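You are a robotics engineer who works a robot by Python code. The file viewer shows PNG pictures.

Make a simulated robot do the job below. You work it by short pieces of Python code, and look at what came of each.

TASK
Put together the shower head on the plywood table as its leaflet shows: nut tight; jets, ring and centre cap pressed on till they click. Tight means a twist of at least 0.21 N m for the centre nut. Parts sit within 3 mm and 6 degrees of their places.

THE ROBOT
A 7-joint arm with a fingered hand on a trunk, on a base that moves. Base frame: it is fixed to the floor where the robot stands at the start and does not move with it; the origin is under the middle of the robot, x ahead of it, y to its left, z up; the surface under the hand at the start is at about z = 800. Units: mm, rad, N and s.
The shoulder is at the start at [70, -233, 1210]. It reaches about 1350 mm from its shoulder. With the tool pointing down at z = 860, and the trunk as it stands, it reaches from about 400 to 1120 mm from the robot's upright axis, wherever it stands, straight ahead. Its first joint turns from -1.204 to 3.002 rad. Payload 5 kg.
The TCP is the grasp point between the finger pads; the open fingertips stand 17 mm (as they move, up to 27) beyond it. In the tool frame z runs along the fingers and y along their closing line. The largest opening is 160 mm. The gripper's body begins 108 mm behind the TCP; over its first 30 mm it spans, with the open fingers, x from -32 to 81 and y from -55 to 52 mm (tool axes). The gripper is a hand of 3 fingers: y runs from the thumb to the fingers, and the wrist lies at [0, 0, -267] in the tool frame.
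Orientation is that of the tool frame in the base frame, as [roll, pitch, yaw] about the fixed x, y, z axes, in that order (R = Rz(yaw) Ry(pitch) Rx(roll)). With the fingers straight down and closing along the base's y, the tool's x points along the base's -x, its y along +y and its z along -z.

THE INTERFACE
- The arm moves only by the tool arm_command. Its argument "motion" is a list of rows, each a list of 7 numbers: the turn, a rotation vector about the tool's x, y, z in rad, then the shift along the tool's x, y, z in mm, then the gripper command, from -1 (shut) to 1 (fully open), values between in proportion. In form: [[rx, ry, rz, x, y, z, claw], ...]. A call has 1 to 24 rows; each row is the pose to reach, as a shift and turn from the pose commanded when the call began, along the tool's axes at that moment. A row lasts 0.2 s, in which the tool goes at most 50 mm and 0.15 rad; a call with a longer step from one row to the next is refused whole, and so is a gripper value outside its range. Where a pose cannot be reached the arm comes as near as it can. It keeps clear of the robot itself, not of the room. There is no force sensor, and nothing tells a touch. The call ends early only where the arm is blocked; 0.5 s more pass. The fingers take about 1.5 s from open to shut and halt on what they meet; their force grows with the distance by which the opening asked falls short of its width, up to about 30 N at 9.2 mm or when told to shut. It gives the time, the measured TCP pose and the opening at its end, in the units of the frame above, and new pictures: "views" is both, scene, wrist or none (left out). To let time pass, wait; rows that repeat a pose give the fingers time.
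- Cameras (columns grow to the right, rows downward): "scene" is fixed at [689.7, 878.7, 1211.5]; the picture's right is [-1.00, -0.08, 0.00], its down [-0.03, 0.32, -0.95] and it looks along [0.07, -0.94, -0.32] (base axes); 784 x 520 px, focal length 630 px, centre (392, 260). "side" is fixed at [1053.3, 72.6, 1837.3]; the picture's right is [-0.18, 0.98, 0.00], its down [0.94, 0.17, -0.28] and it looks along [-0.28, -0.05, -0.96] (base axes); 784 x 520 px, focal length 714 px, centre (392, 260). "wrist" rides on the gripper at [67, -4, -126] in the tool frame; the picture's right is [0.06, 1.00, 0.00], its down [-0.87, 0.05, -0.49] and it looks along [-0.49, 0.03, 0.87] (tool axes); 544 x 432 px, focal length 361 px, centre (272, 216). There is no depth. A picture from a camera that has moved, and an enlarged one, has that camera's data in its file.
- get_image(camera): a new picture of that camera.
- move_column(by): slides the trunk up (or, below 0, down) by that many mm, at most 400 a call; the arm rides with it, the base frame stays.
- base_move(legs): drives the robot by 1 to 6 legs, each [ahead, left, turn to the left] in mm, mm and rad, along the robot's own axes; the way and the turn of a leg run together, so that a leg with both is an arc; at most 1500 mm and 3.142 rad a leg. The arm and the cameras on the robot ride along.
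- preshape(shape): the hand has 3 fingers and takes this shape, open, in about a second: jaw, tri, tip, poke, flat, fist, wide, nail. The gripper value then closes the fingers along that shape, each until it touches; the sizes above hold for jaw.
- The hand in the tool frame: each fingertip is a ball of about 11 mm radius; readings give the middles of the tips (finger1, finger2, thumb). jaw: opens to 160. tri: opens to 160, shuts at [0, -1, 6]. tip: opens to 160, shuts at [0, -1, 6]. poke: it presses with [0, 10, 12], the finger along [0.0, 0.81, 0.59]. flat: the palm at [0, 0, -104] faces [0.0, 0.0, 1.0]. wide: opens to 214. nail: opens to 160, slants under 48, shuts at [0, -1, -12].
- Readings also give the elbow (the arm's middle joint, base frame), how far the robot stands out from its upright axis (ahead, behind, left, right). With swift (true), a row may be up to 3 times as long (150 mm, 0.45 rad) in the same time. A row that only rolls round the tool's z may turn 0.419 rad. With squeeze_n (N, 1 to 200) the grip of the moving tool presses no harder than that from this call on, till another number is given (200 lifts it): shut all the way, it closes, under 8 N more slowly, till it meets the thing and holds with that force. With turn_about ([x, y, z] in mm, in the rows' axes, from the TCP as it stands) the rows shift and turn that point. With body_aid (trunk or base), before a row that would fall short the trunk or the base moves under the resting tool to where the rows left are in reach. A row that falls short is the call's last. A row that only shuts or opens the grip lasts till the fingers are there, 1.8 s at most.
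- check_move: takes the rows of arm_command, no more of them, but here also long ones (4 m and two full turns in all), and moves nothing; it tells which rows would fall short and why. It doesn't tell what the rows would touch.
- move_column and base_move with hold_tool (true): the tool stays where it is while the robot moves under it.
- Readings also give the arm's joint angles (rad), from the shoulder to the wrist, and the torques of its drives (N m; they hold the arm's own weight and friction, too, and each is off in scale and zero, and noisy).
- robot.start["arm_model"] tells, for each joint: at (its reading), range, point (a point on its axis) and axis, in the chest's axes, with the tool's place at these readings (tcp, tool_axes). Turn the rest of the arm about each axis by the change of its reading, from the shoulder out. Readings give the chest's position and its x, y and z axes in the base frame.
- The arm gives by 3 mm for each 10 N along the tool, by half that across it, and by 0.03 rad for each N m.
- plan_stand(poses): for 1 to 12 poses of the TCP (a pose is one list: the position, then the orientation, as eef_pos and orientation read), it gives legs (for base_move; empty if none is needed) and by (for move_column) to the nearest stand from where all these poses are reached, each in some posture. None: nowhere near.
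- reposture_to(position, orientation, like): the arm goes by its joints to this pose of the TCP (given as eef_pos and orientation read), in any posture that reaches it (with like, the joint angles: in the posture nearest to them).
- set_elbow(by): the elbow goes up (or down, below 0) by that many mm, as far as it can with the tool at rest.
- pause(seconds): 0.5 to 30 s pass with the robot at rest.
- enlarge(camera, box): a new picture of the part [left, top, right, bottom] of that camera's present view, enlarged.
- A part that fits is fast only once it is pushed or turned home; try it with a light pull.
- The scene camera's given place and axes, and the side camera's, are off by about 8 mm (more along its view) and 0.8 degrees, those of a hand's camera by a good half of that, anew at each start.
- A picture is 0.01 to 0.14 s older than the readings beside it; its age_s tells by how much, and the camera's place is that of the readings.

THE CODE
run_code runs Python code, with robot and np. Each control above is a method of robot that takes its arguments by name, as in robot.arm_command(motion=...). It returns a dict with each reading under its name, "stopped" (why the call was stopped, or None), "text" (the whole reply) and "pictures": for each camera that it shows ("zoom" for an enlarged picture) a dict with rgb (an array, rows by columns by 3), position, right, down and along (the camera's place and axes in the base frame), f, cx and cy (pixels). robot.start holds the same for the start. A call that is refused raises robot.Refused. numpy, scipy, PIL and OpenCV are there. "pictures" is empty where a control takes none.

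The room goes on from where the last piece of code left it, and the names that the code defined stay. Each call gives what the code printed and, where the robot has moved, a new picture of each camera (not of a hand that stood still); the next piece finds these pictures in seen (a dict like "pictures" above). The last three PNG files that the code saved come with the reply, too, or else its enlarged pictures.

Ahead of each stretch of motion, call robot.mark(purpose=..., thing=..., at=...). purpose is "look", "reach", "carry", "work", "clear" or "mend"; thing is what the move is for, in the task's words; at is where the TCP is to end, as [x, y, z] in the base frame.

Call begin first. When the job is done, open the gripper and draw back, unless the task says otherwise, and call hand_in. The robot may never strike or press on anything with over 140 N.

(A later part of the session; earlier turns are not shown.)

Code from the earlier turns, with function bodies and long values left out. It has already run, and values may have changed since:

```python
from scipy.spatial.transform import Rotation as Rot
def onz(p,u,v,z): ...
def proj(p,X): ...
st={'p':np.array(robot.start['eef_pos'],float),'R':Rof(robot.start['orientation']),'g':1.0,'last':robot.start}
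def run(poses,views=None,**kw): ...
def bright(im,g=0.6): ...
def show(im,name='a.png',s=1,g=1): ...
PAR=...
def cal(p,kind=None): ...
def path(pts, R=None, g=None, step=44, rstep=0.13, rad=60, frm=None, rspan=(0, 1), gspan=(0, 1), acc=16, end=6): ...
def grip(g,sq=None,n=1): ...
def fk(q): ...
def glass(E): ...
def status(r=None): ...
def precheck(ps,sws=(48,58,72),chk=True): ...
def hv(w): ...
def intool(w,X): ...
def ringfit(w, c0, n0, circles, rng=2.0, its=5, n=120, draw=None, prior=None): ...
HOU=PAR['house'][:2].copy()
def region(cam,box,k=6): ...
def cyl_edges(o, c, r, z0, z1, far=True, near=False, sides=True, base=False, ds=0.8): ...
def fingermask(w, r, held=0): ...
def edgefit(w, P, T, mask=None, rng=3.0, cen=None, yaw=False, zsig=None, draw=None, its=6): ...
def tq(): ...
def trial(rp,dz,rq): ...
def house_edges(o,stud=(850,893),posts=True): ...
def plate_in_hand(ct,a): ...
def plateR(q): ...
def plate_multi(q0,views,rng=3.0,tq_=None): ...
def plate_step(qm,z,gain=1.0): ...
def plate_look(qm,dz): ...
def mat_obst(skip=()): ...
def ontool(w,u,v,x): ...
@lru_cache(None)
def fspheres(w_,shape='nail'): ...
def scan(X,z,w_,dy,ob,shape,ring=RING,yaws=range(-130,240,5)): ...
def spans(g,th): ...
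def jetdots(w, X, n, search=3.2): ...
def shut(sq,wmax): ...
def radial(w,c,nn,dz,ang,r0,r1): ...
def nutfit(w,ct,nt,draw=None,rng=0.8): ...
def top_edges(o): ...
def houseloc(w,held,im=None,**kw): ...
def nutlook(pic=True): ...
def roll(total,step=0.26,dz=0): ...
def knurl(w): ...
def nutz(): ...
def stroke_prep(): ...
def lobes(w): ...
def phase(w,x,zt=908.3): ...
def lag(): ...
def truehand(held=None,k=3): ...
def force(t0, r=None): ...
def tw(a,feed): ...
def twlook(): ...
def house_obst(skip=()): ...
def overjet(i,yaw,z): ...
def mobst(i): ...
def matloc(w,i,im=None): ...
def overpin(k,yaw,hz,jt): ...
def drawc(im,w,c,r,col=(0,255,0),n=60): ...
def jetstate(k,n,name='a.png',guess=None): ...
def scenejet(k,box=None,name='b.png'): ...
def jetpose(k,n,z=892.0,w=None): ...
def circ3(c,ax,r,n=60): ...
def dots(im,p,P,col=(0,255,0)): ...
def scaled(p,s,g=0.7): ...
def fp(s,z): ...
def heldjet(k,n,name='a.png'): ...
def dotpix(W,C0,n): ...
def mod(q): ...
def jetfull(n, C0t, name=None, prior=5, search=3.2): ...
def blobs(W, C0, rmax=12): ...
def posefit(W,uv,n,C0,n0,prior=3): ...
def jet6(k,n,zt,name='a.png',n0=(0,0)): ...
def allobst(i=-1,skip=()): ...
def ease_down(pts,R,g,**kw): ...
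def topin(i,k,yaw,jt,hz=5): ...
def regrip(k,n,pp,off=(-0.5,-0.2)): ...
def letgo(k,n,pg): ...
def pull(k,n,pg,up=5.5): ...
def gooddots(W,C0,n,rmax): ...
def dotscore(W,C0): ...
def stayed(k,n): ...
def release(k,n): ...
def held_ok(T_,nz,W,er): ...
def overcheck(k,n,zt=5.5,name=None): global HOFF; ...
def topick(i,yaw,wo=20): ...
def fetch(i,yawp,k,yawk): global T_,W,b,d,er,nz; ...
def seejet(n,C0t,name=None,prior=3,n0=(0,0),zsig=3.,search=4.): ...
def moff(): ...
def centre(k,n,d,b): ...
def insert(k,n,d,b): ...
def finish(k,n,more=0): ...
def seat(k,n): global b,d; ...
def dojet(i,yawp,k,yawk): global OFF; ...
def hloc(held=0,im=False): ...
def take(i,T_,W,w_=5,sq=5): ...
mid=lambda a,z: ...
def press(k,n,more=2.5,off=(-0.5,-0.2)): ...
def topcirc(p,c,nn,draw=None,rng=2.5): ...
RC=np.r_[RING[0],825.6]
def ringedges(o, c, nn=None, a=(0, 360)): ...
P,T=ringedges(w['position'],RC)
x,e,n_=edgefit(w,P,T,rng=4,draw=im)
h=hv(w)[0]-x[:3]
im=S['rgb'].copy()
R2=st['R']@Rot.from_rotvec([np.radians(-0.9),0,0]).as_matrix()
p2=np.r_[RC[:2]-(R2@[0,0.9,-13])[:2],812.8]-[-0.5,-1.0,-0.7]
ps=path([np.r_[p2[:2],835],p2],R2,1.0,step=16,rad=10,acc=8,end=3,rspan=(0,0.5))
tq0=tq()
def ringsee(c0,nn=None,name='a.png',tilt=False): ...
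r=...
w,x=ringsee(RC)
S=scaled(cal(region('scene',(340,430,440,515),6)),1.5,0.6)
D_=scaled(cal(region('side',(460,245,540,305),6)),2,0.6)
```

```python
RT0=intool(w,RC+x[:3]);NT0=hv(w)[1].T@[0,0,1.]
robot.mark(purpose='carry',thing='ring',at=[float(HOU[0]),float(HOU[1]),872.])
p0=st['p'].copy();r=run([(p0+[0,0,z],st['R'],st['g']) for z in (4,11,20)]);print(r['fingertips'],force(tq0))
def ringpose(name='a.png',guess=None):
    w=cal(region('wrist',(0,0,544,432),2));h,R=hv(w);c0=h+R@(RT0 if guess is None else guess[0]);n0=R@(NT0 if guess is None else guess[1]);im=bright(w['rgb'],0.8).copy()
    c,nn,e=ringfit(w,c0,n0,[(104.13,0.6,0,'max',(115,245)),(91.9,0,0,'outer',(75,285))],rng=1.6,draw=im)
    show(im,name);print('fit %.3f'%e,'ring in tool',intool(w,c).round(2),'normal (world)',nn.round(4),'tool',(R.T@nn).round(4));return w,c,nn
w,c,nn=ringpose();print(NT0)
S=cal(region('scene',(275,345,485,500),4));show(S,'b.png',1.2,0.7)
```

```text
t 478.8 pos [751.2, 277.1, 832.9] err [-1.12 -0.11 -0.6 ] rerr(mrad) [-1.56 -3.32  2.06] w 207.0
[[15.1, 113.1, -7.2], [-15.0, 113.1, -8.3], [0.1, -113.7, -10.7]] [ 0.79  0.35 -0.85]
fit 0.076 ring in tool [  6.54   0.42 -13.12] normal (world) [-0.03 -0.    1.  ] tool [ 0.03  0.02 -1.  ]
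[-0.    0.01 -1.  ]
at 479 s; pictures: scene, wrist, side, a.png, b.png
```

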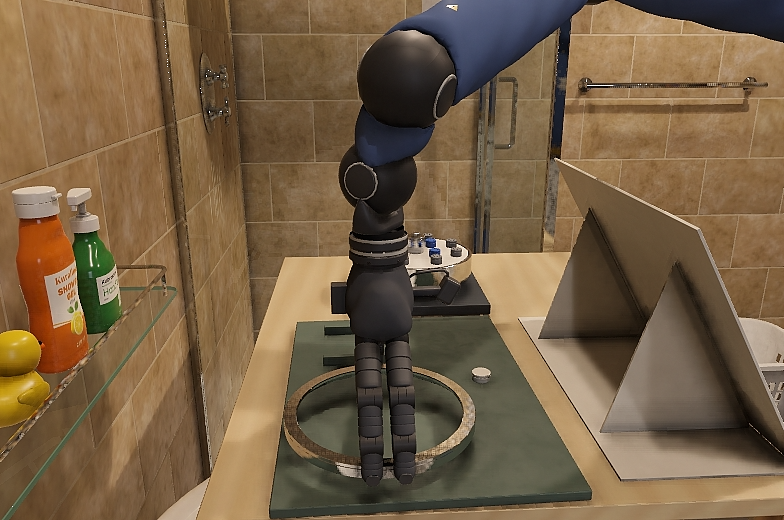

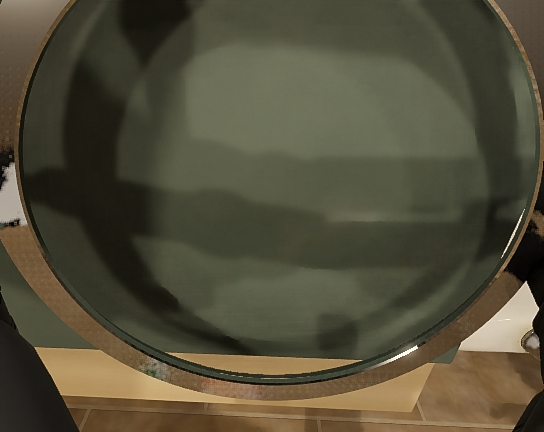

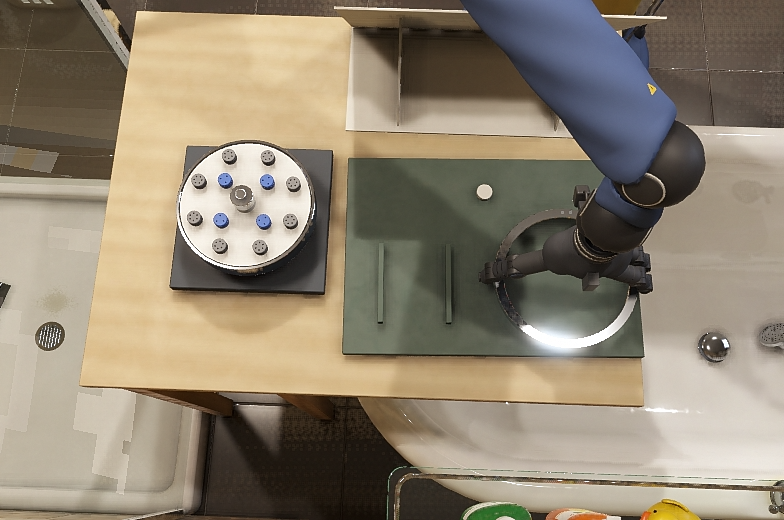

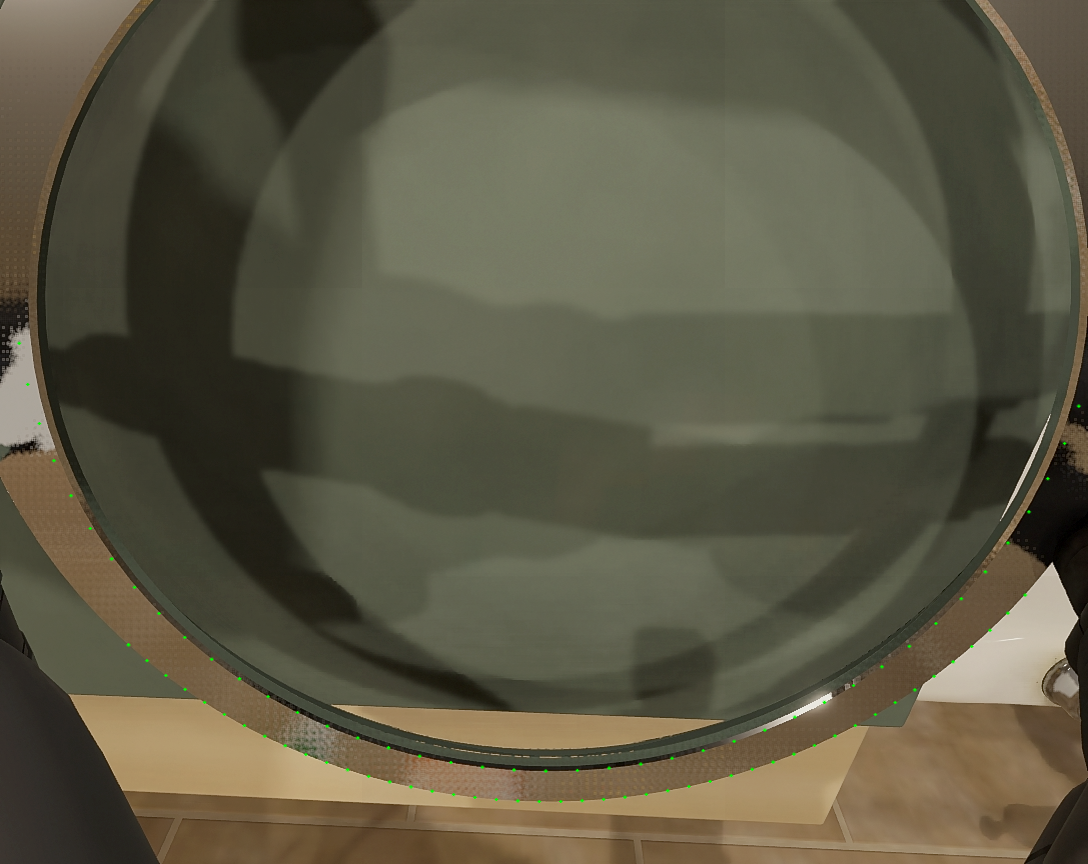

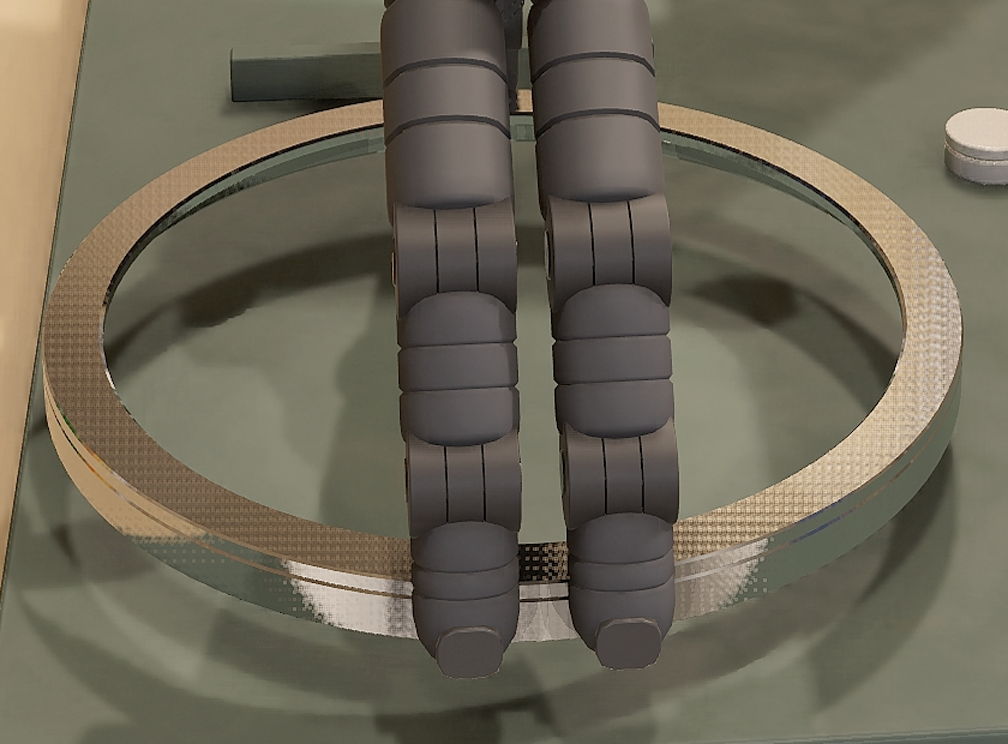

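```python
def ringscene(c0,n0=(0,0,1.),name='b.png',k=5):
    s0=cal(robot.get_image(camera='scene')['pictures']['scene'],'scene');uv=proj(s0,circ3(c0,np.array([0,0,1.]),112))
    S=cal(region('scene',(uv[:,0].min(),uv[:,1].min()-4,uv[:,0].max(),uv[:,1].max()+16),k));im=bright(S['rgb'],0.7).copy()
    E=[(104.13,0.5,0,'max',(85,155)),(104.13,0.5,0,'max',(205,275)),(91.2,0.2,0,'max',(20,70)),(91.2,0.2,0,'max',(290,340)),(104.13,13.8,0,'max',(18,75)),(104.13,13.8,0,'max',(285,342))]
    c,nn,e=ringfit(S,c0,n0,E,rng=2.2,draw=im,n=60,its=6);show(im,name,1100/im.shape[1]);print('scene fit %.3f'%e,c.round(2),'normal mrad',(nn[:2]*1000).round(1));return c,nn
c,nn=ringscene(RC+[0,0,19])
w,x=ringsee(hv(w)[0]+hv(w)[1]@RT0,nn);print(RT0)
```

```text
scene fit 0.101 [750.77 278.22 845.2 ] normal mrad [0.7 6.9]
fit 0.016 121 ring in tool [  0.91   1.22 -12.34]
[  0.87   0.65 -12.46]
at 479 s; pictures: b.png, a.png
```

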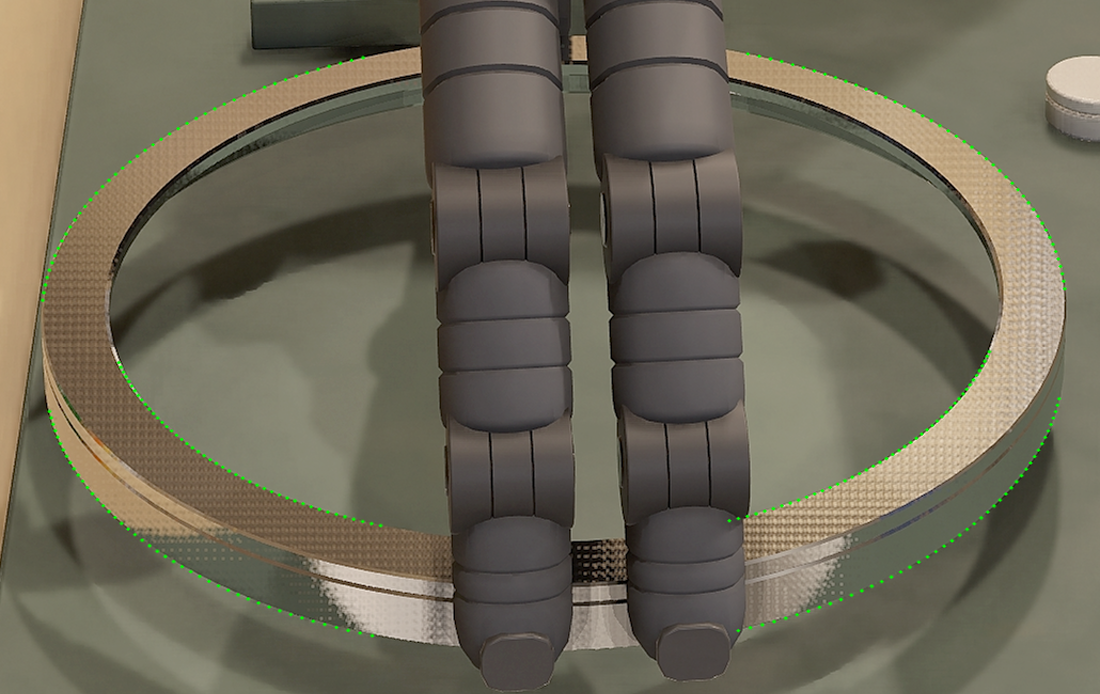

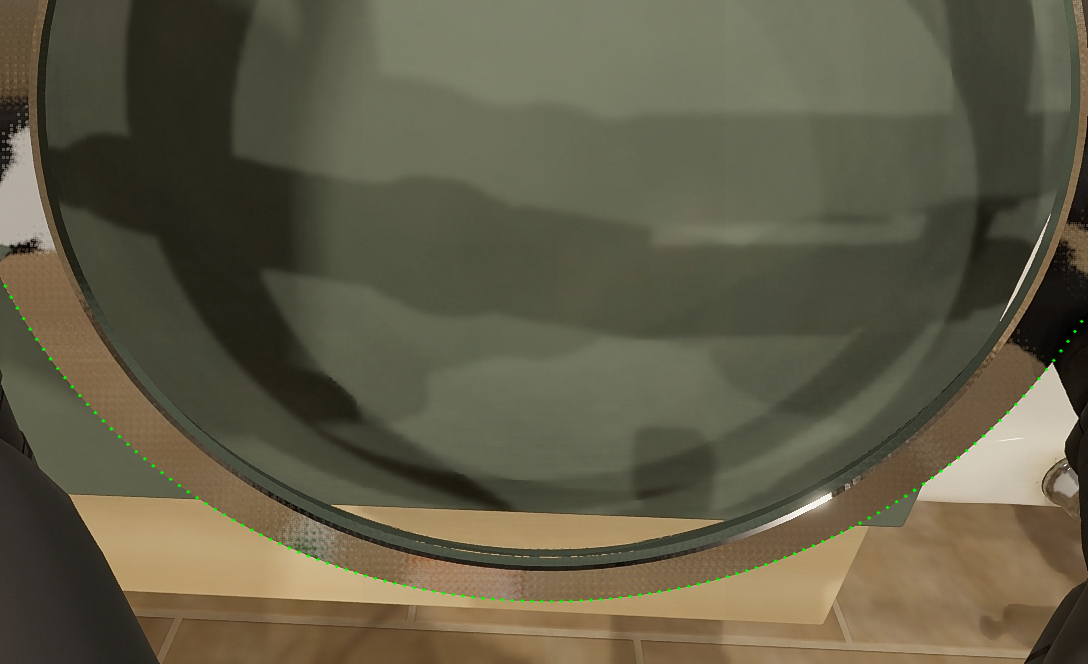

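```python
R2=st['R'];p0=st['p'];p3=np.r_[HOU,878.7+5+14]-R2@RT0-[-0.4,-1.2,-0.8]
ps=path([np.r_[p0[:2],890],np.r_[p0[:2]*0.5+p3[:2]*0.5,938],np.r_[p3[:2],938],p3+[0,0,7]],None,None,step=38,rad=32,acc=11,end=9)+[(p3+[0,0,2.5],R2,st['g']),(p3,R2,st['g'])]
print([np.round(p[0]).tolist() for p in ps]);print('thumb to glass',min(glass(p+R@[0,-130,-20]) for p,R,g in ps))
if precheck(ps):
    r=run(ps);print(r['fingertips']);status()
    def hloc2(im=None):
        w=cal(region('wrist',(0,0,544,432),3));o=w['position']
        P,T=top_edges(o);x,e,n_=edgefit(w,P,T,cen=PAR['house'][:3],yaw=True,draw=im)
        un=lambda X:np.r_[HOU,0]+Rot.from_rotvec([0,0,-x[3]/100]).apply(X-x[:3]-np.r_[HOU,0])
        return w,x,un,(e,n_)
    w,x,un,e=hloc2();h,R=hv(w);print(x,e,'hand-cmd',un(h)-st['p'],'ring (as gripped)',un(h+R@RT0)-np.r_[HOU,878.7])
    c,nn=ringscene(un(h+R@RT0));show(w,'a.png',0.66,0.8)
```

```text
[[752.0, 277.0, 844.0], [752.0, 277.0, 865.0], [752.0, 260.0, 891.0], [751.0, 225.0, 900.0], [749.0, 190.0, 908.0], [748.0, 154.0, 915.0], [747.0, 118.0, 922.0], [746.0, 82.0, 929.0], [745.0, 46.0, 936.0], [743.0, 10.0, 938.0], [742.0, -27.0, 938.0], [741.0, -63.0, 938.0], [740.0, -100.0, 938.0], [739.0, -136.0, 938.0], [737.0, -173.0, 938.0], [737.0, -196.0, 921.0], [737.0, -198.0, 902.0], [737.0, -198.0, 893.0], [737.0, -198.0, 889.0], [737.0, -198.0, 886.0]]
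thumb to glass 140.70755665514127
20 rows; min clear glass/board [[154.0, 135.0], [132.0, 135.0], [112.0, 129.0]] every row is in reach
t 483.2 pos [734.9, -199.5, 886.7] err [-1.73 -1.71  0.66] rerr(mrad) [-1.56 -3.32  1.06] w 204.8
[[15.0, 111.7, -8.0], [-16.1, 111.9, -7.7], [0.1, -113.7, -10.7]]
swivel 60 elbow [336.6, -319.9, 1377.5] clear glass 124 board 175 q [1.96, 0.562, -2.197, 1.452, -1.192, 0.379, 0.44]
[-0.85  0.31  0.62 -0.12] (0.043058864965760064, 413) hand-cmd [-1.1  -2.83 -0.73] ring (as gripped) [-0.7  -1.6  19.07]
scene fit 0.157 [ 734.68 -196.61  898.27] normal mrad [5.  4.9]
at 483 s; pictures: scene, wrist, side, b.png, a.png
```

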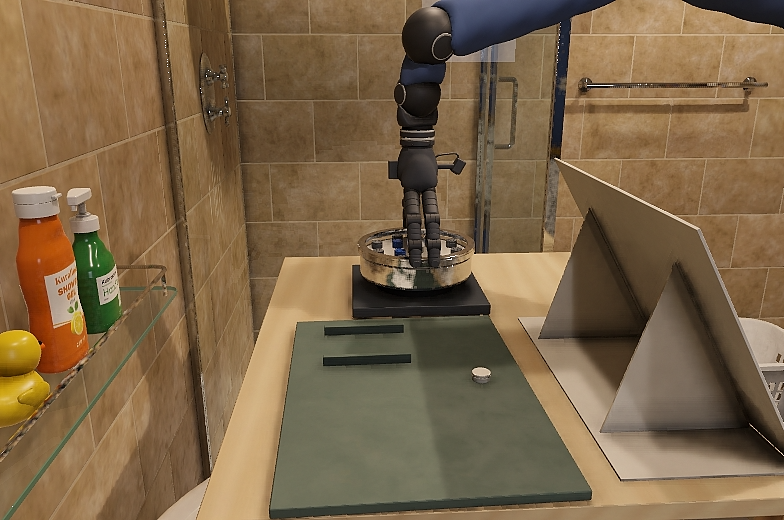

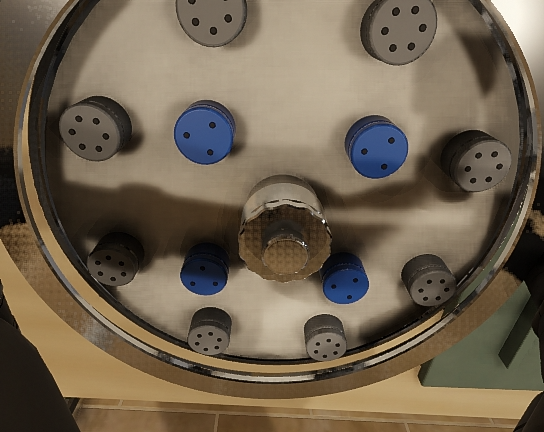

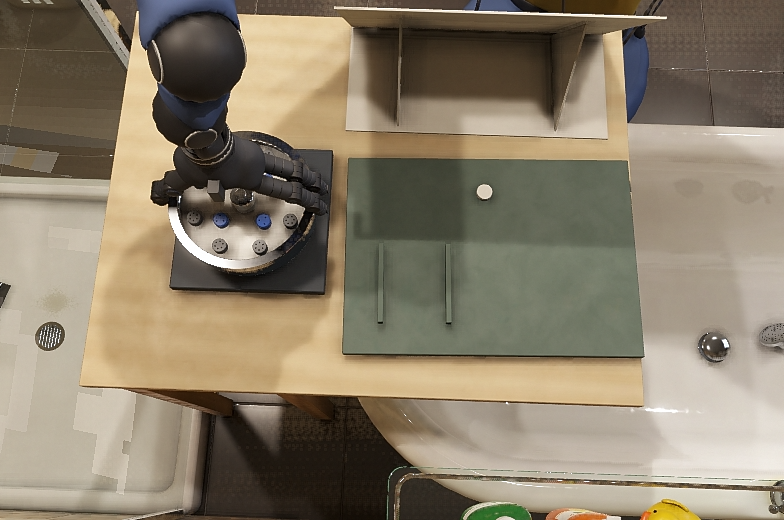

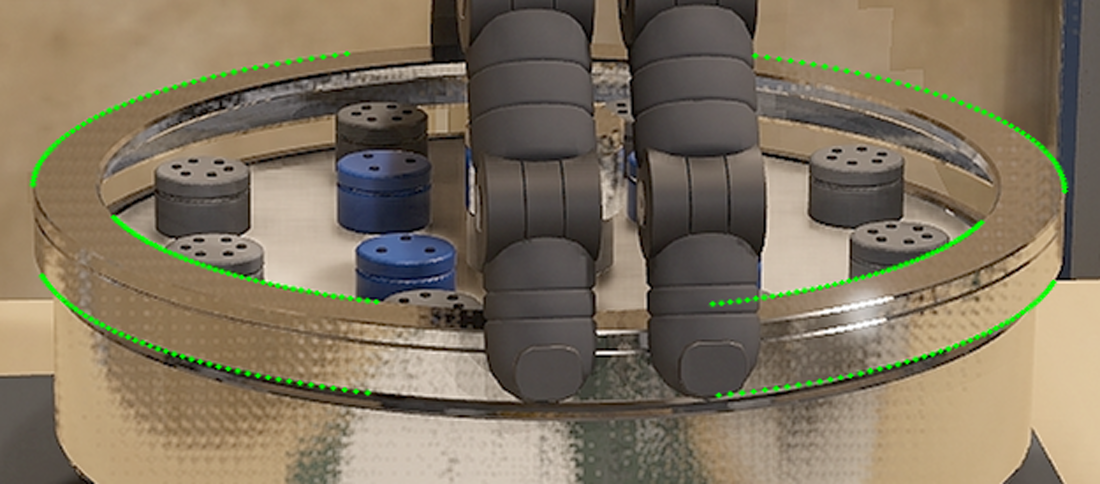

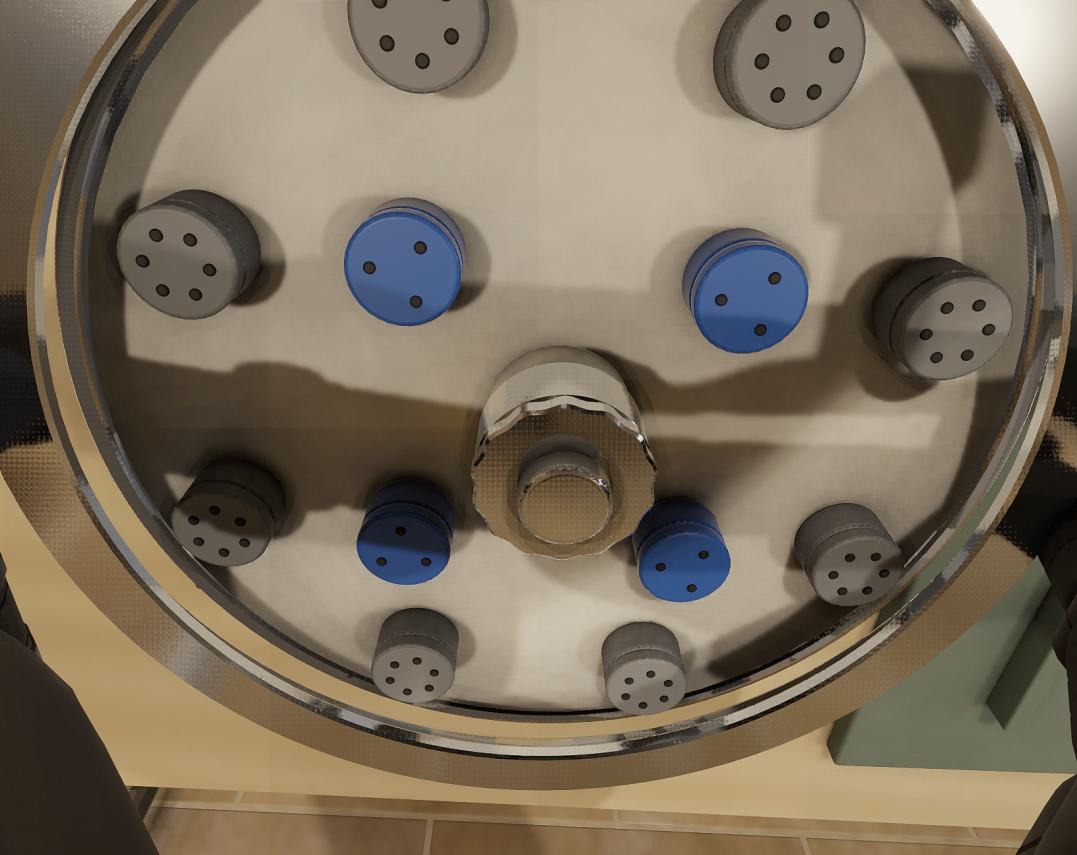

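```python
def ringnow(nn=(0,0,1.),name='a.png'):
    w,x,un,e=hloc2();h,R=hv(w);c0=h+R@RT0;im=bright(w['rgb'],0.8).copy()
    P,T=ringedges(w['position'],c0,np.asarray(nn,float));y,e2,n_=edgefit(w,P,T,rng=2.5,draw=im);show(im,name,0.6)
    c=un(c0+y[:3]);print('fit %.3f/%.3f'%(e[0],e2),'ring in tool',intool(w,c0+y[:3]).round(2),'ring-house',(c-np.r_[HOU,878.7]).round(2),'hand-cmd',(un(h)-st['p']).round(2));return c,un(h)-st['p']
c,ho=ringnow([0.003,0.003,1])
D_=cal(region('side',(160,125,335,290),5));im=bright(D_['rgb'],0.8).copy()
P,T=top_edges(D_['position']);ok_=P[:,0]>750;xs,e,n_=edgefit(D_,P[ok_],T[ok_],zsig=0.01,rng=2,draw=im);print('side: house shift',xs,e)
th=np.radians(np.r_[-75:60:1.5]);P=c+np.stack([91.2*np.cos(th),91.2*np.sin(th),-0.2+0*th],1);T=np.stack([-np.sin(th),np.cos(th),0*th],1)
ys,e,n_=edgefit(D_,P,T,zsig=0.01,rng=2,draw=im);print('side: ring-house',(c+ys[:3]-xs[:3]-np.r_[HOU,878.7]).round(2),e);show(im,'b.png',1.2)
```

```text
fit 0.043/0.005 ring in tool [  1.11   0.13 -11.8 ] ring-house [-0.85 -2.15 18.4 ] hand-cmd [-1.1  -2.83 -0.73]
side: house shift [-0.09 -0.27  0.   -0.  ] 0.07065723390335077
side: ring-house [ 0.38 -2.17 18.4 ] 0.12066621289160565
at 483 s; pictures: a.png, b.png
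```

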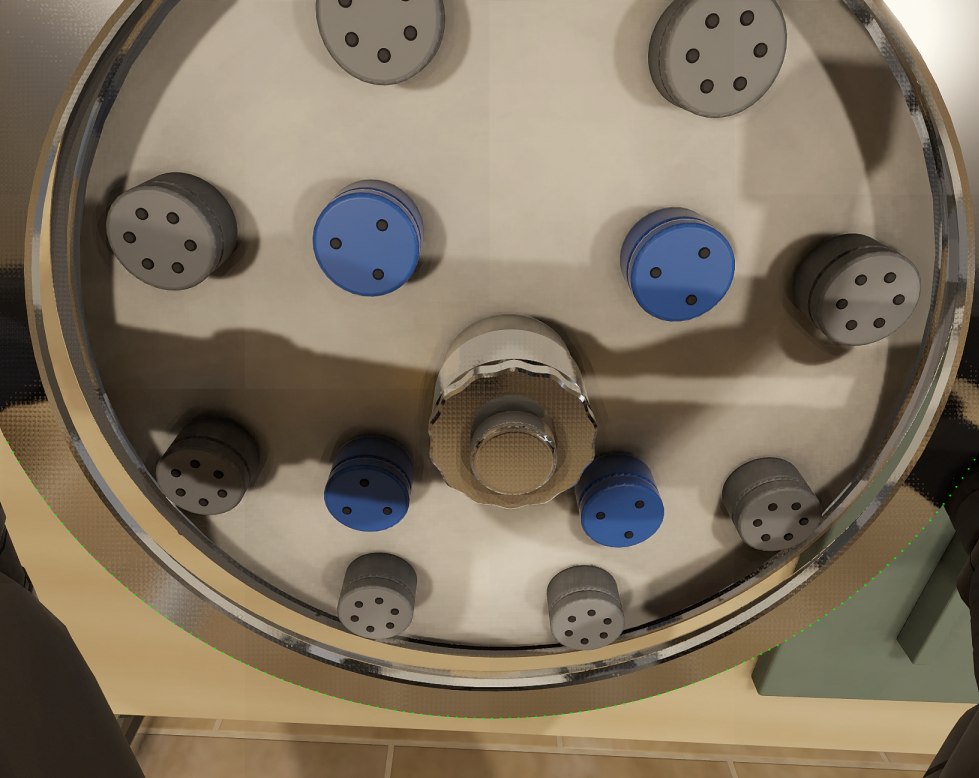

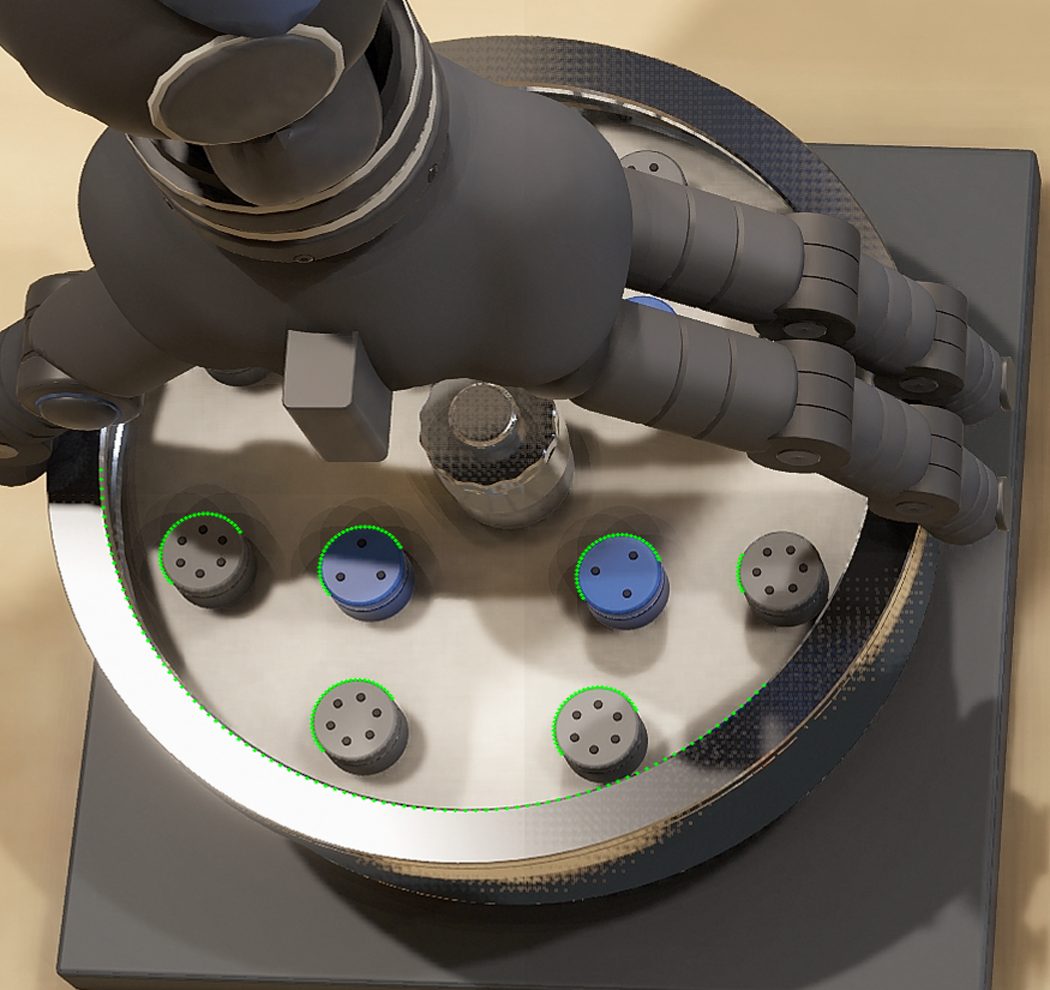

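```python
RT0=np.array([1.11,0.13,-11.8]);p0=st['p'].copy();tq0=tq()
r=run([(p0+[0.45,1.4,-2.2],R2,st['g']),(p0+[0.45,1.4,-4.6],R2,st['g'])]);print(r['fingertips'],force(tq0))
c,ho=ringnow([0.003,0.003,1]);cs,nn=ringscene(c)
```

```text
t 484.1 pos [737.2, -197.3, 883.5] err [ 0.12 -0.91  2.06] rerr(mrad) [-1.56 -3.32  2.06] w 204.8
[[15.0, 111.7, -8.0], [-16.1, 111.9, -7.7], [0.1, -113.7, -10.7]] [ 0.77 -0.2  -1.39]
fit 0.038/0.006 ring in tool [  1.27   0.22 -11.84] ring-house [ 0.91  1.16 13.74] hand-cmd [ 0.37 -0.98 -0.84]
scene fit 0.168 [ 736.52 -194.04  893.52] normal mrad [3.8 3.7]
at 484 s; pictures: scene, wrist, side, a.png, b.png
```

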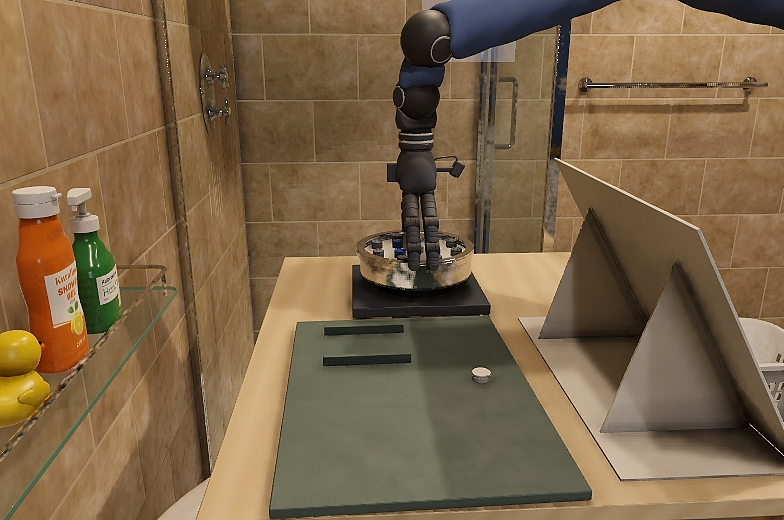

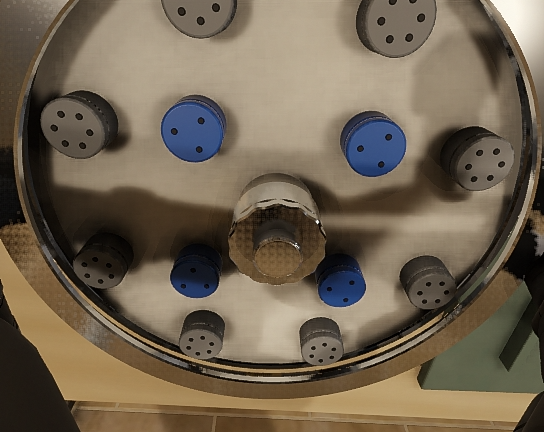

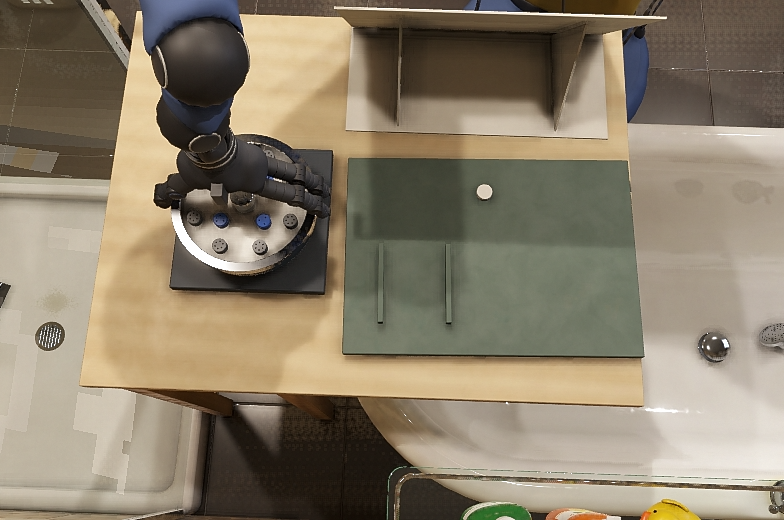

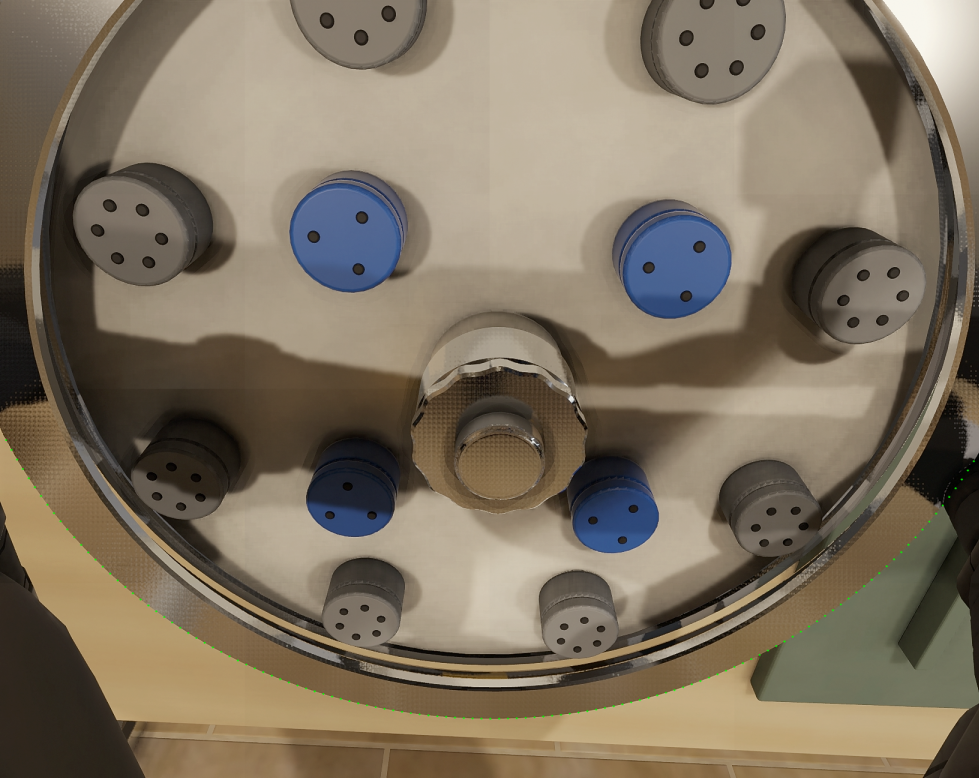

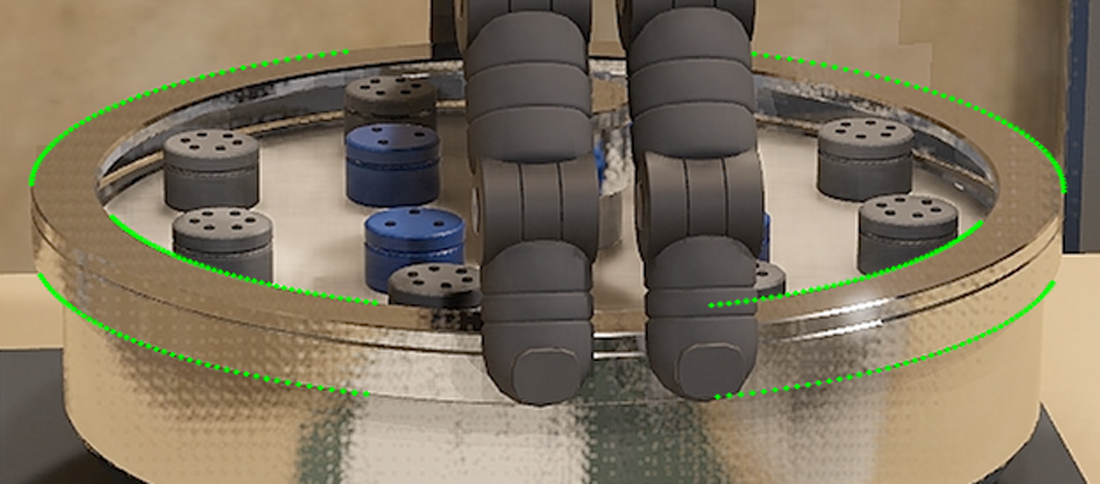

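```python
p0=st['p'].copy()+[-1.1,-1.1,0]
r=run([(p0+[0,0,z],R2,st['g']) for z in (-0.5,-3,-5.5)]);print(r['fingertips'],force(tq0))
c,ho=ringnow([0.003,0.003,1]);cs,nn=ringscene(c)
```

```text
t 484.9 pos [736.6, -197.0, 875.7] err [ 0.62  0.49 -0.24] rerr(mrad) [ 0.06 -1.    2.06] w 204.8
[[15.0, 111.7, -8.0], [-16.1, 111.9, -7.7], [0.1, -113.7, -10.7]] [-1.    0.2   1.18]
fit 0.041/0.018 ring in tool [  4.27   0.56 -12.13] ring-house [-2.73 -0.53  7.97] hand-cmd [ 0.86 -1.34 -1.4 ]
scene fit 0.166 [ 734.14 -208.26  884.28] normal mrad [13.   2.6]
at 485 s; pictures: scene, wrist, side, a.png, b.png
```

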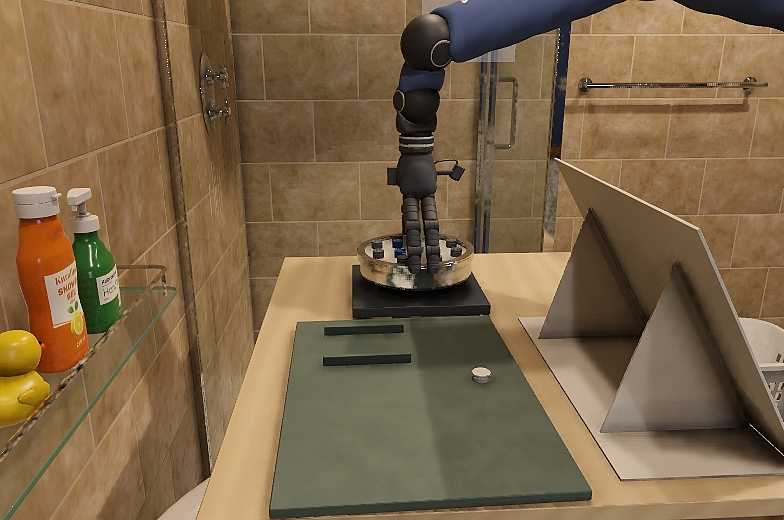

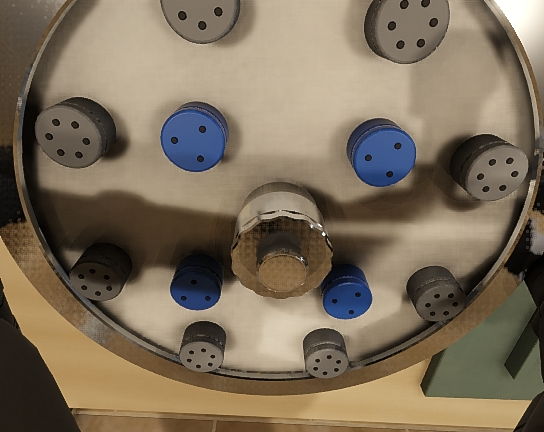

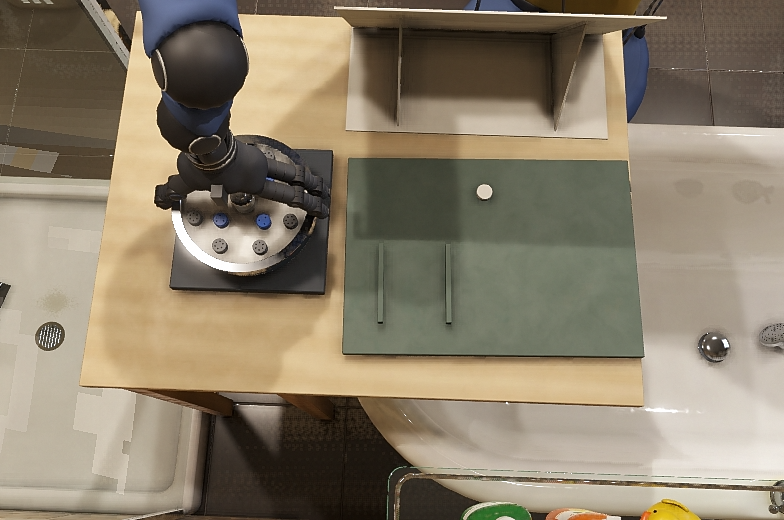

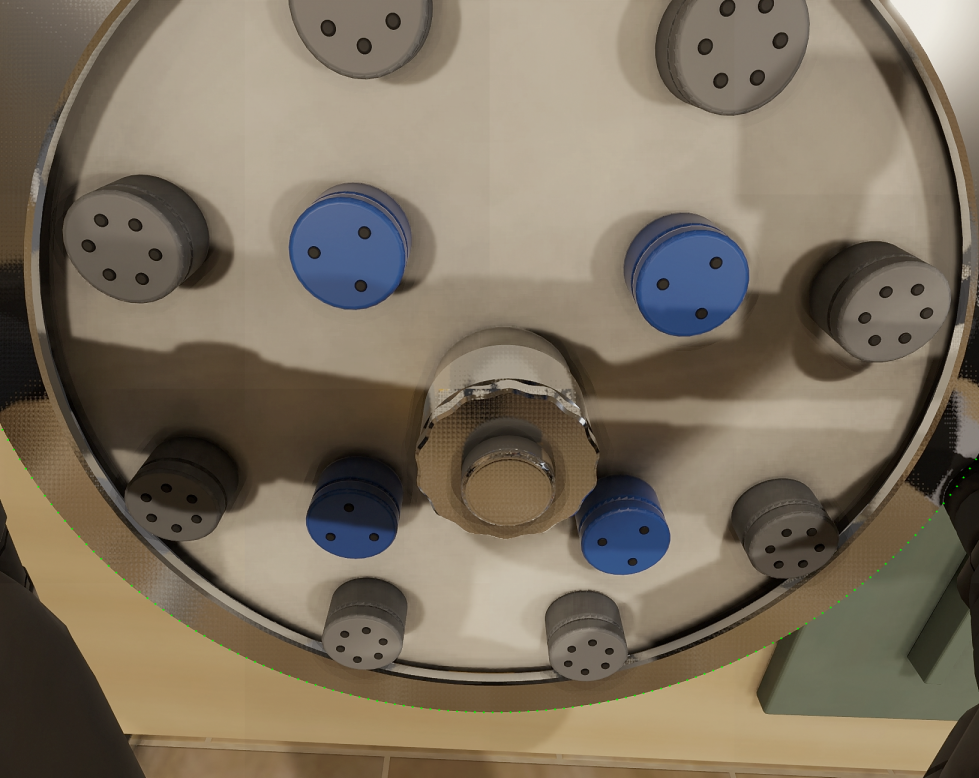

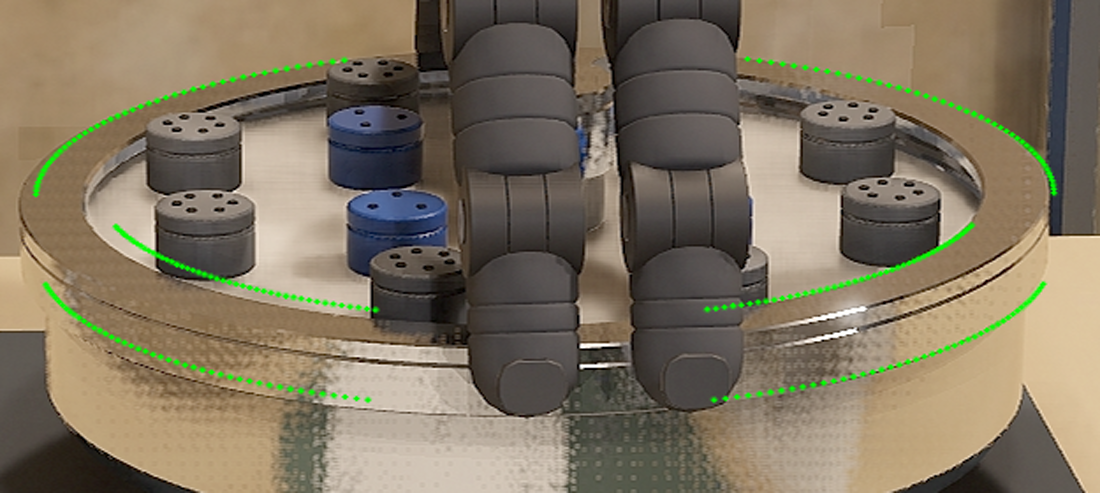

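```python
import inspect
print(st['p'],st['g'])
status()
```

```text
[ 735.98 -197.49  875.94] 0.7
swivel 60 elbow [340.7, -321.0, 1372.0] clear glass 122 board 178 q [1.946, 0.56, -2.196, 1.447, -1.185, 0.37, 0.44]
at 485 s; pictures: none, as the robot has not moved
```

```python
s0=cal(robot.get_image(camera='scene')['pictures']['scene'],'scene')
uv=proj(s0,circ3(np.r_[HOU,885],np.array([0,0,1.]),125))
S=cal(region('scene',(uv[:,0].min(),uv[:,1].min()-14,uv[:,0].max(),uv[:,1].max()+25),6));show(S,'a.png',1200/S['rgb'].shape[1],0.7)
s1=cal(robot.get_image(camera='side')['pictures']['side'],'side')
uv=proj(s1,circ3(np.r_[HOU,885],np.array([0,0,1.]),135))
S1=cal(region('side',(uv[:,0].min(),uv[:,1].min(),uv[:,0].max(),uv[:,1].max()),5));show(S1,'b.png',1,0.7)
w=cal(region('wrist',(0,0,544,432),2));show(w,'c.png',1,0.8)
```

```text
at 485 s; pictures: a.png, b.png, c.png
```

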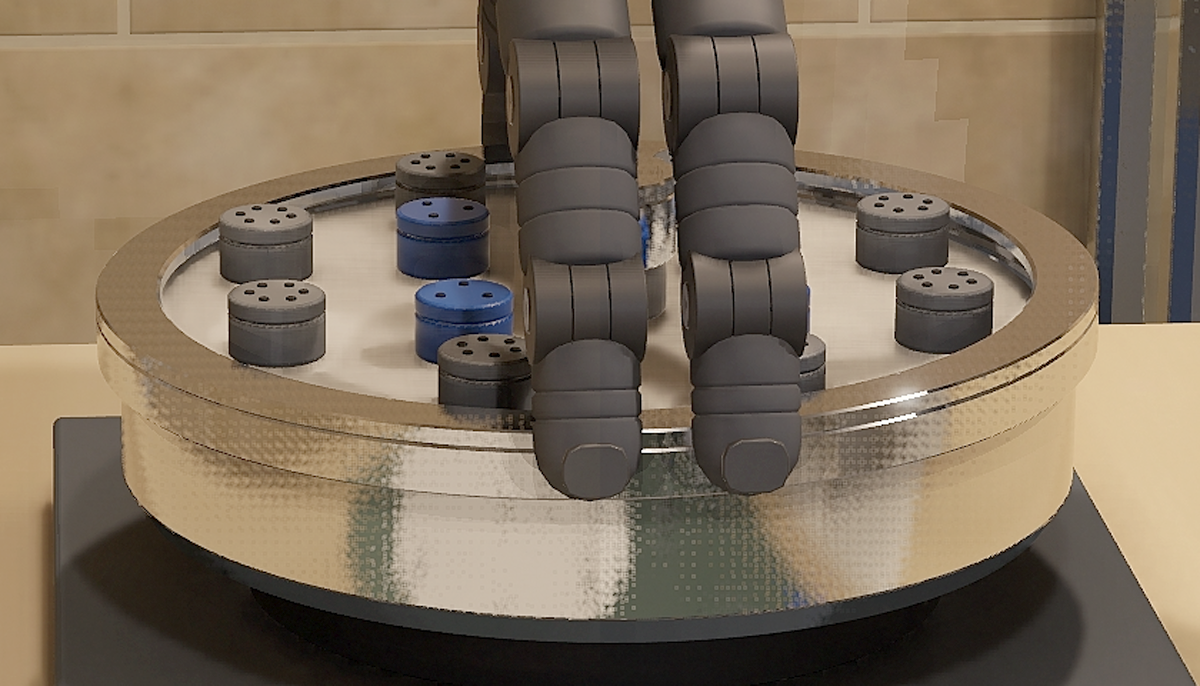

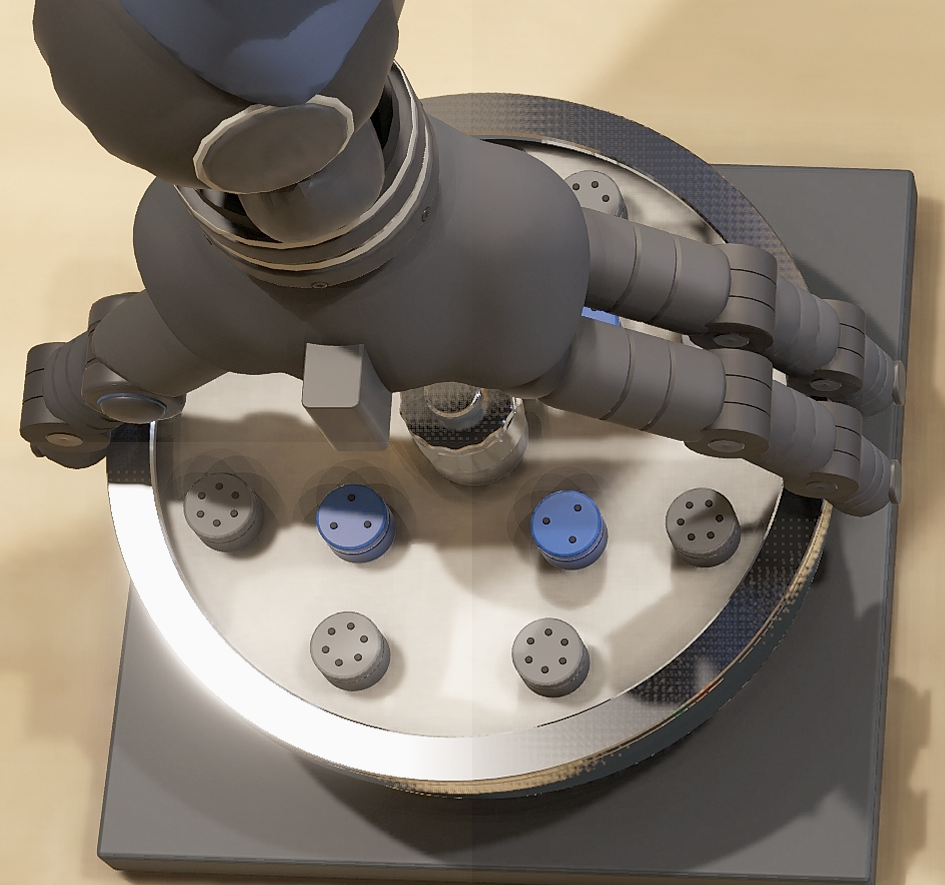

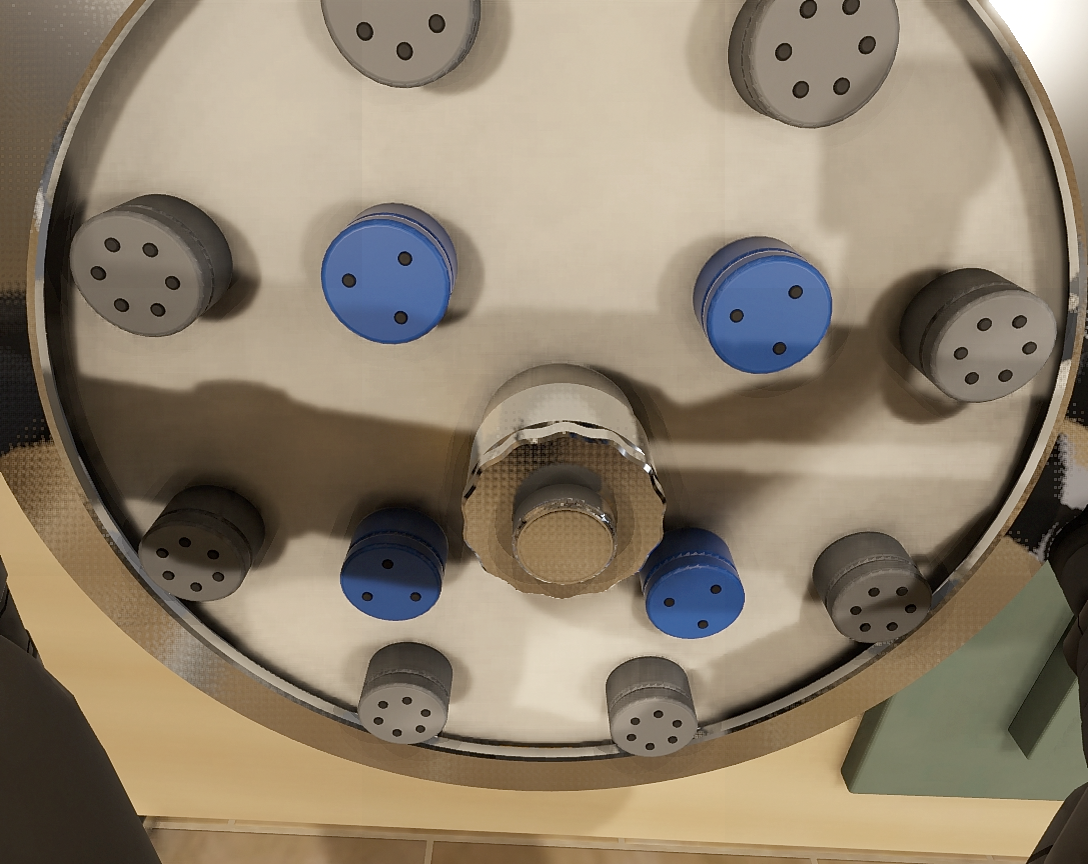

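```python
for n0 in [(0.022,0.003,1),(0.008,0,1)]:
    ringscene(np.r_[HOU,886.5],n0)
w,x,un,e=hloc2();print(x,e)
h,R=hv(w)
im=bright(w['rgb'],0.8).copy()
c0=np.r_[HOU,886.5]+x[:3]
for n0 in [(0.022,0.003,1),(0.0,0,1)]:
    im=bright(w['rgb'],0.8).copy()
    c,nn,e=ringfit(w,c0,n0,[(104.13,0.6,0,'max',(115,245)),(91.9,0,0,'outer',(50,310))],rng=2.5,draw=im,its=6)
    print((un(c)-np.r_[HOU,878.7]).round(2),(nn[:2]*1000).round(1),e)
show(im,'a.png',0.7)
print('hand-cmd',un(h)-st['p'])
```

```text
scene fit 0.165 [ 735.85 -195.96  887.21] normal mrad [22.4  7. ]
scene fit 0.151 [ 735.85 -195.92  887.23] normal mrad [22.4  7. ]
[-1.33  0.32  2.39 -0.31] (0.038940481585816755, 416)
[-4.67 -1.63  8.44] [-4.7 -3.1] 0.06291750921636918
[1.43 0.12 7.45] [25.8  5.2] 0.07001059423881628
hand-cmd [ 0.86 -1.34 -1.41]
at 485 s; pictures: b.png, a.png
```

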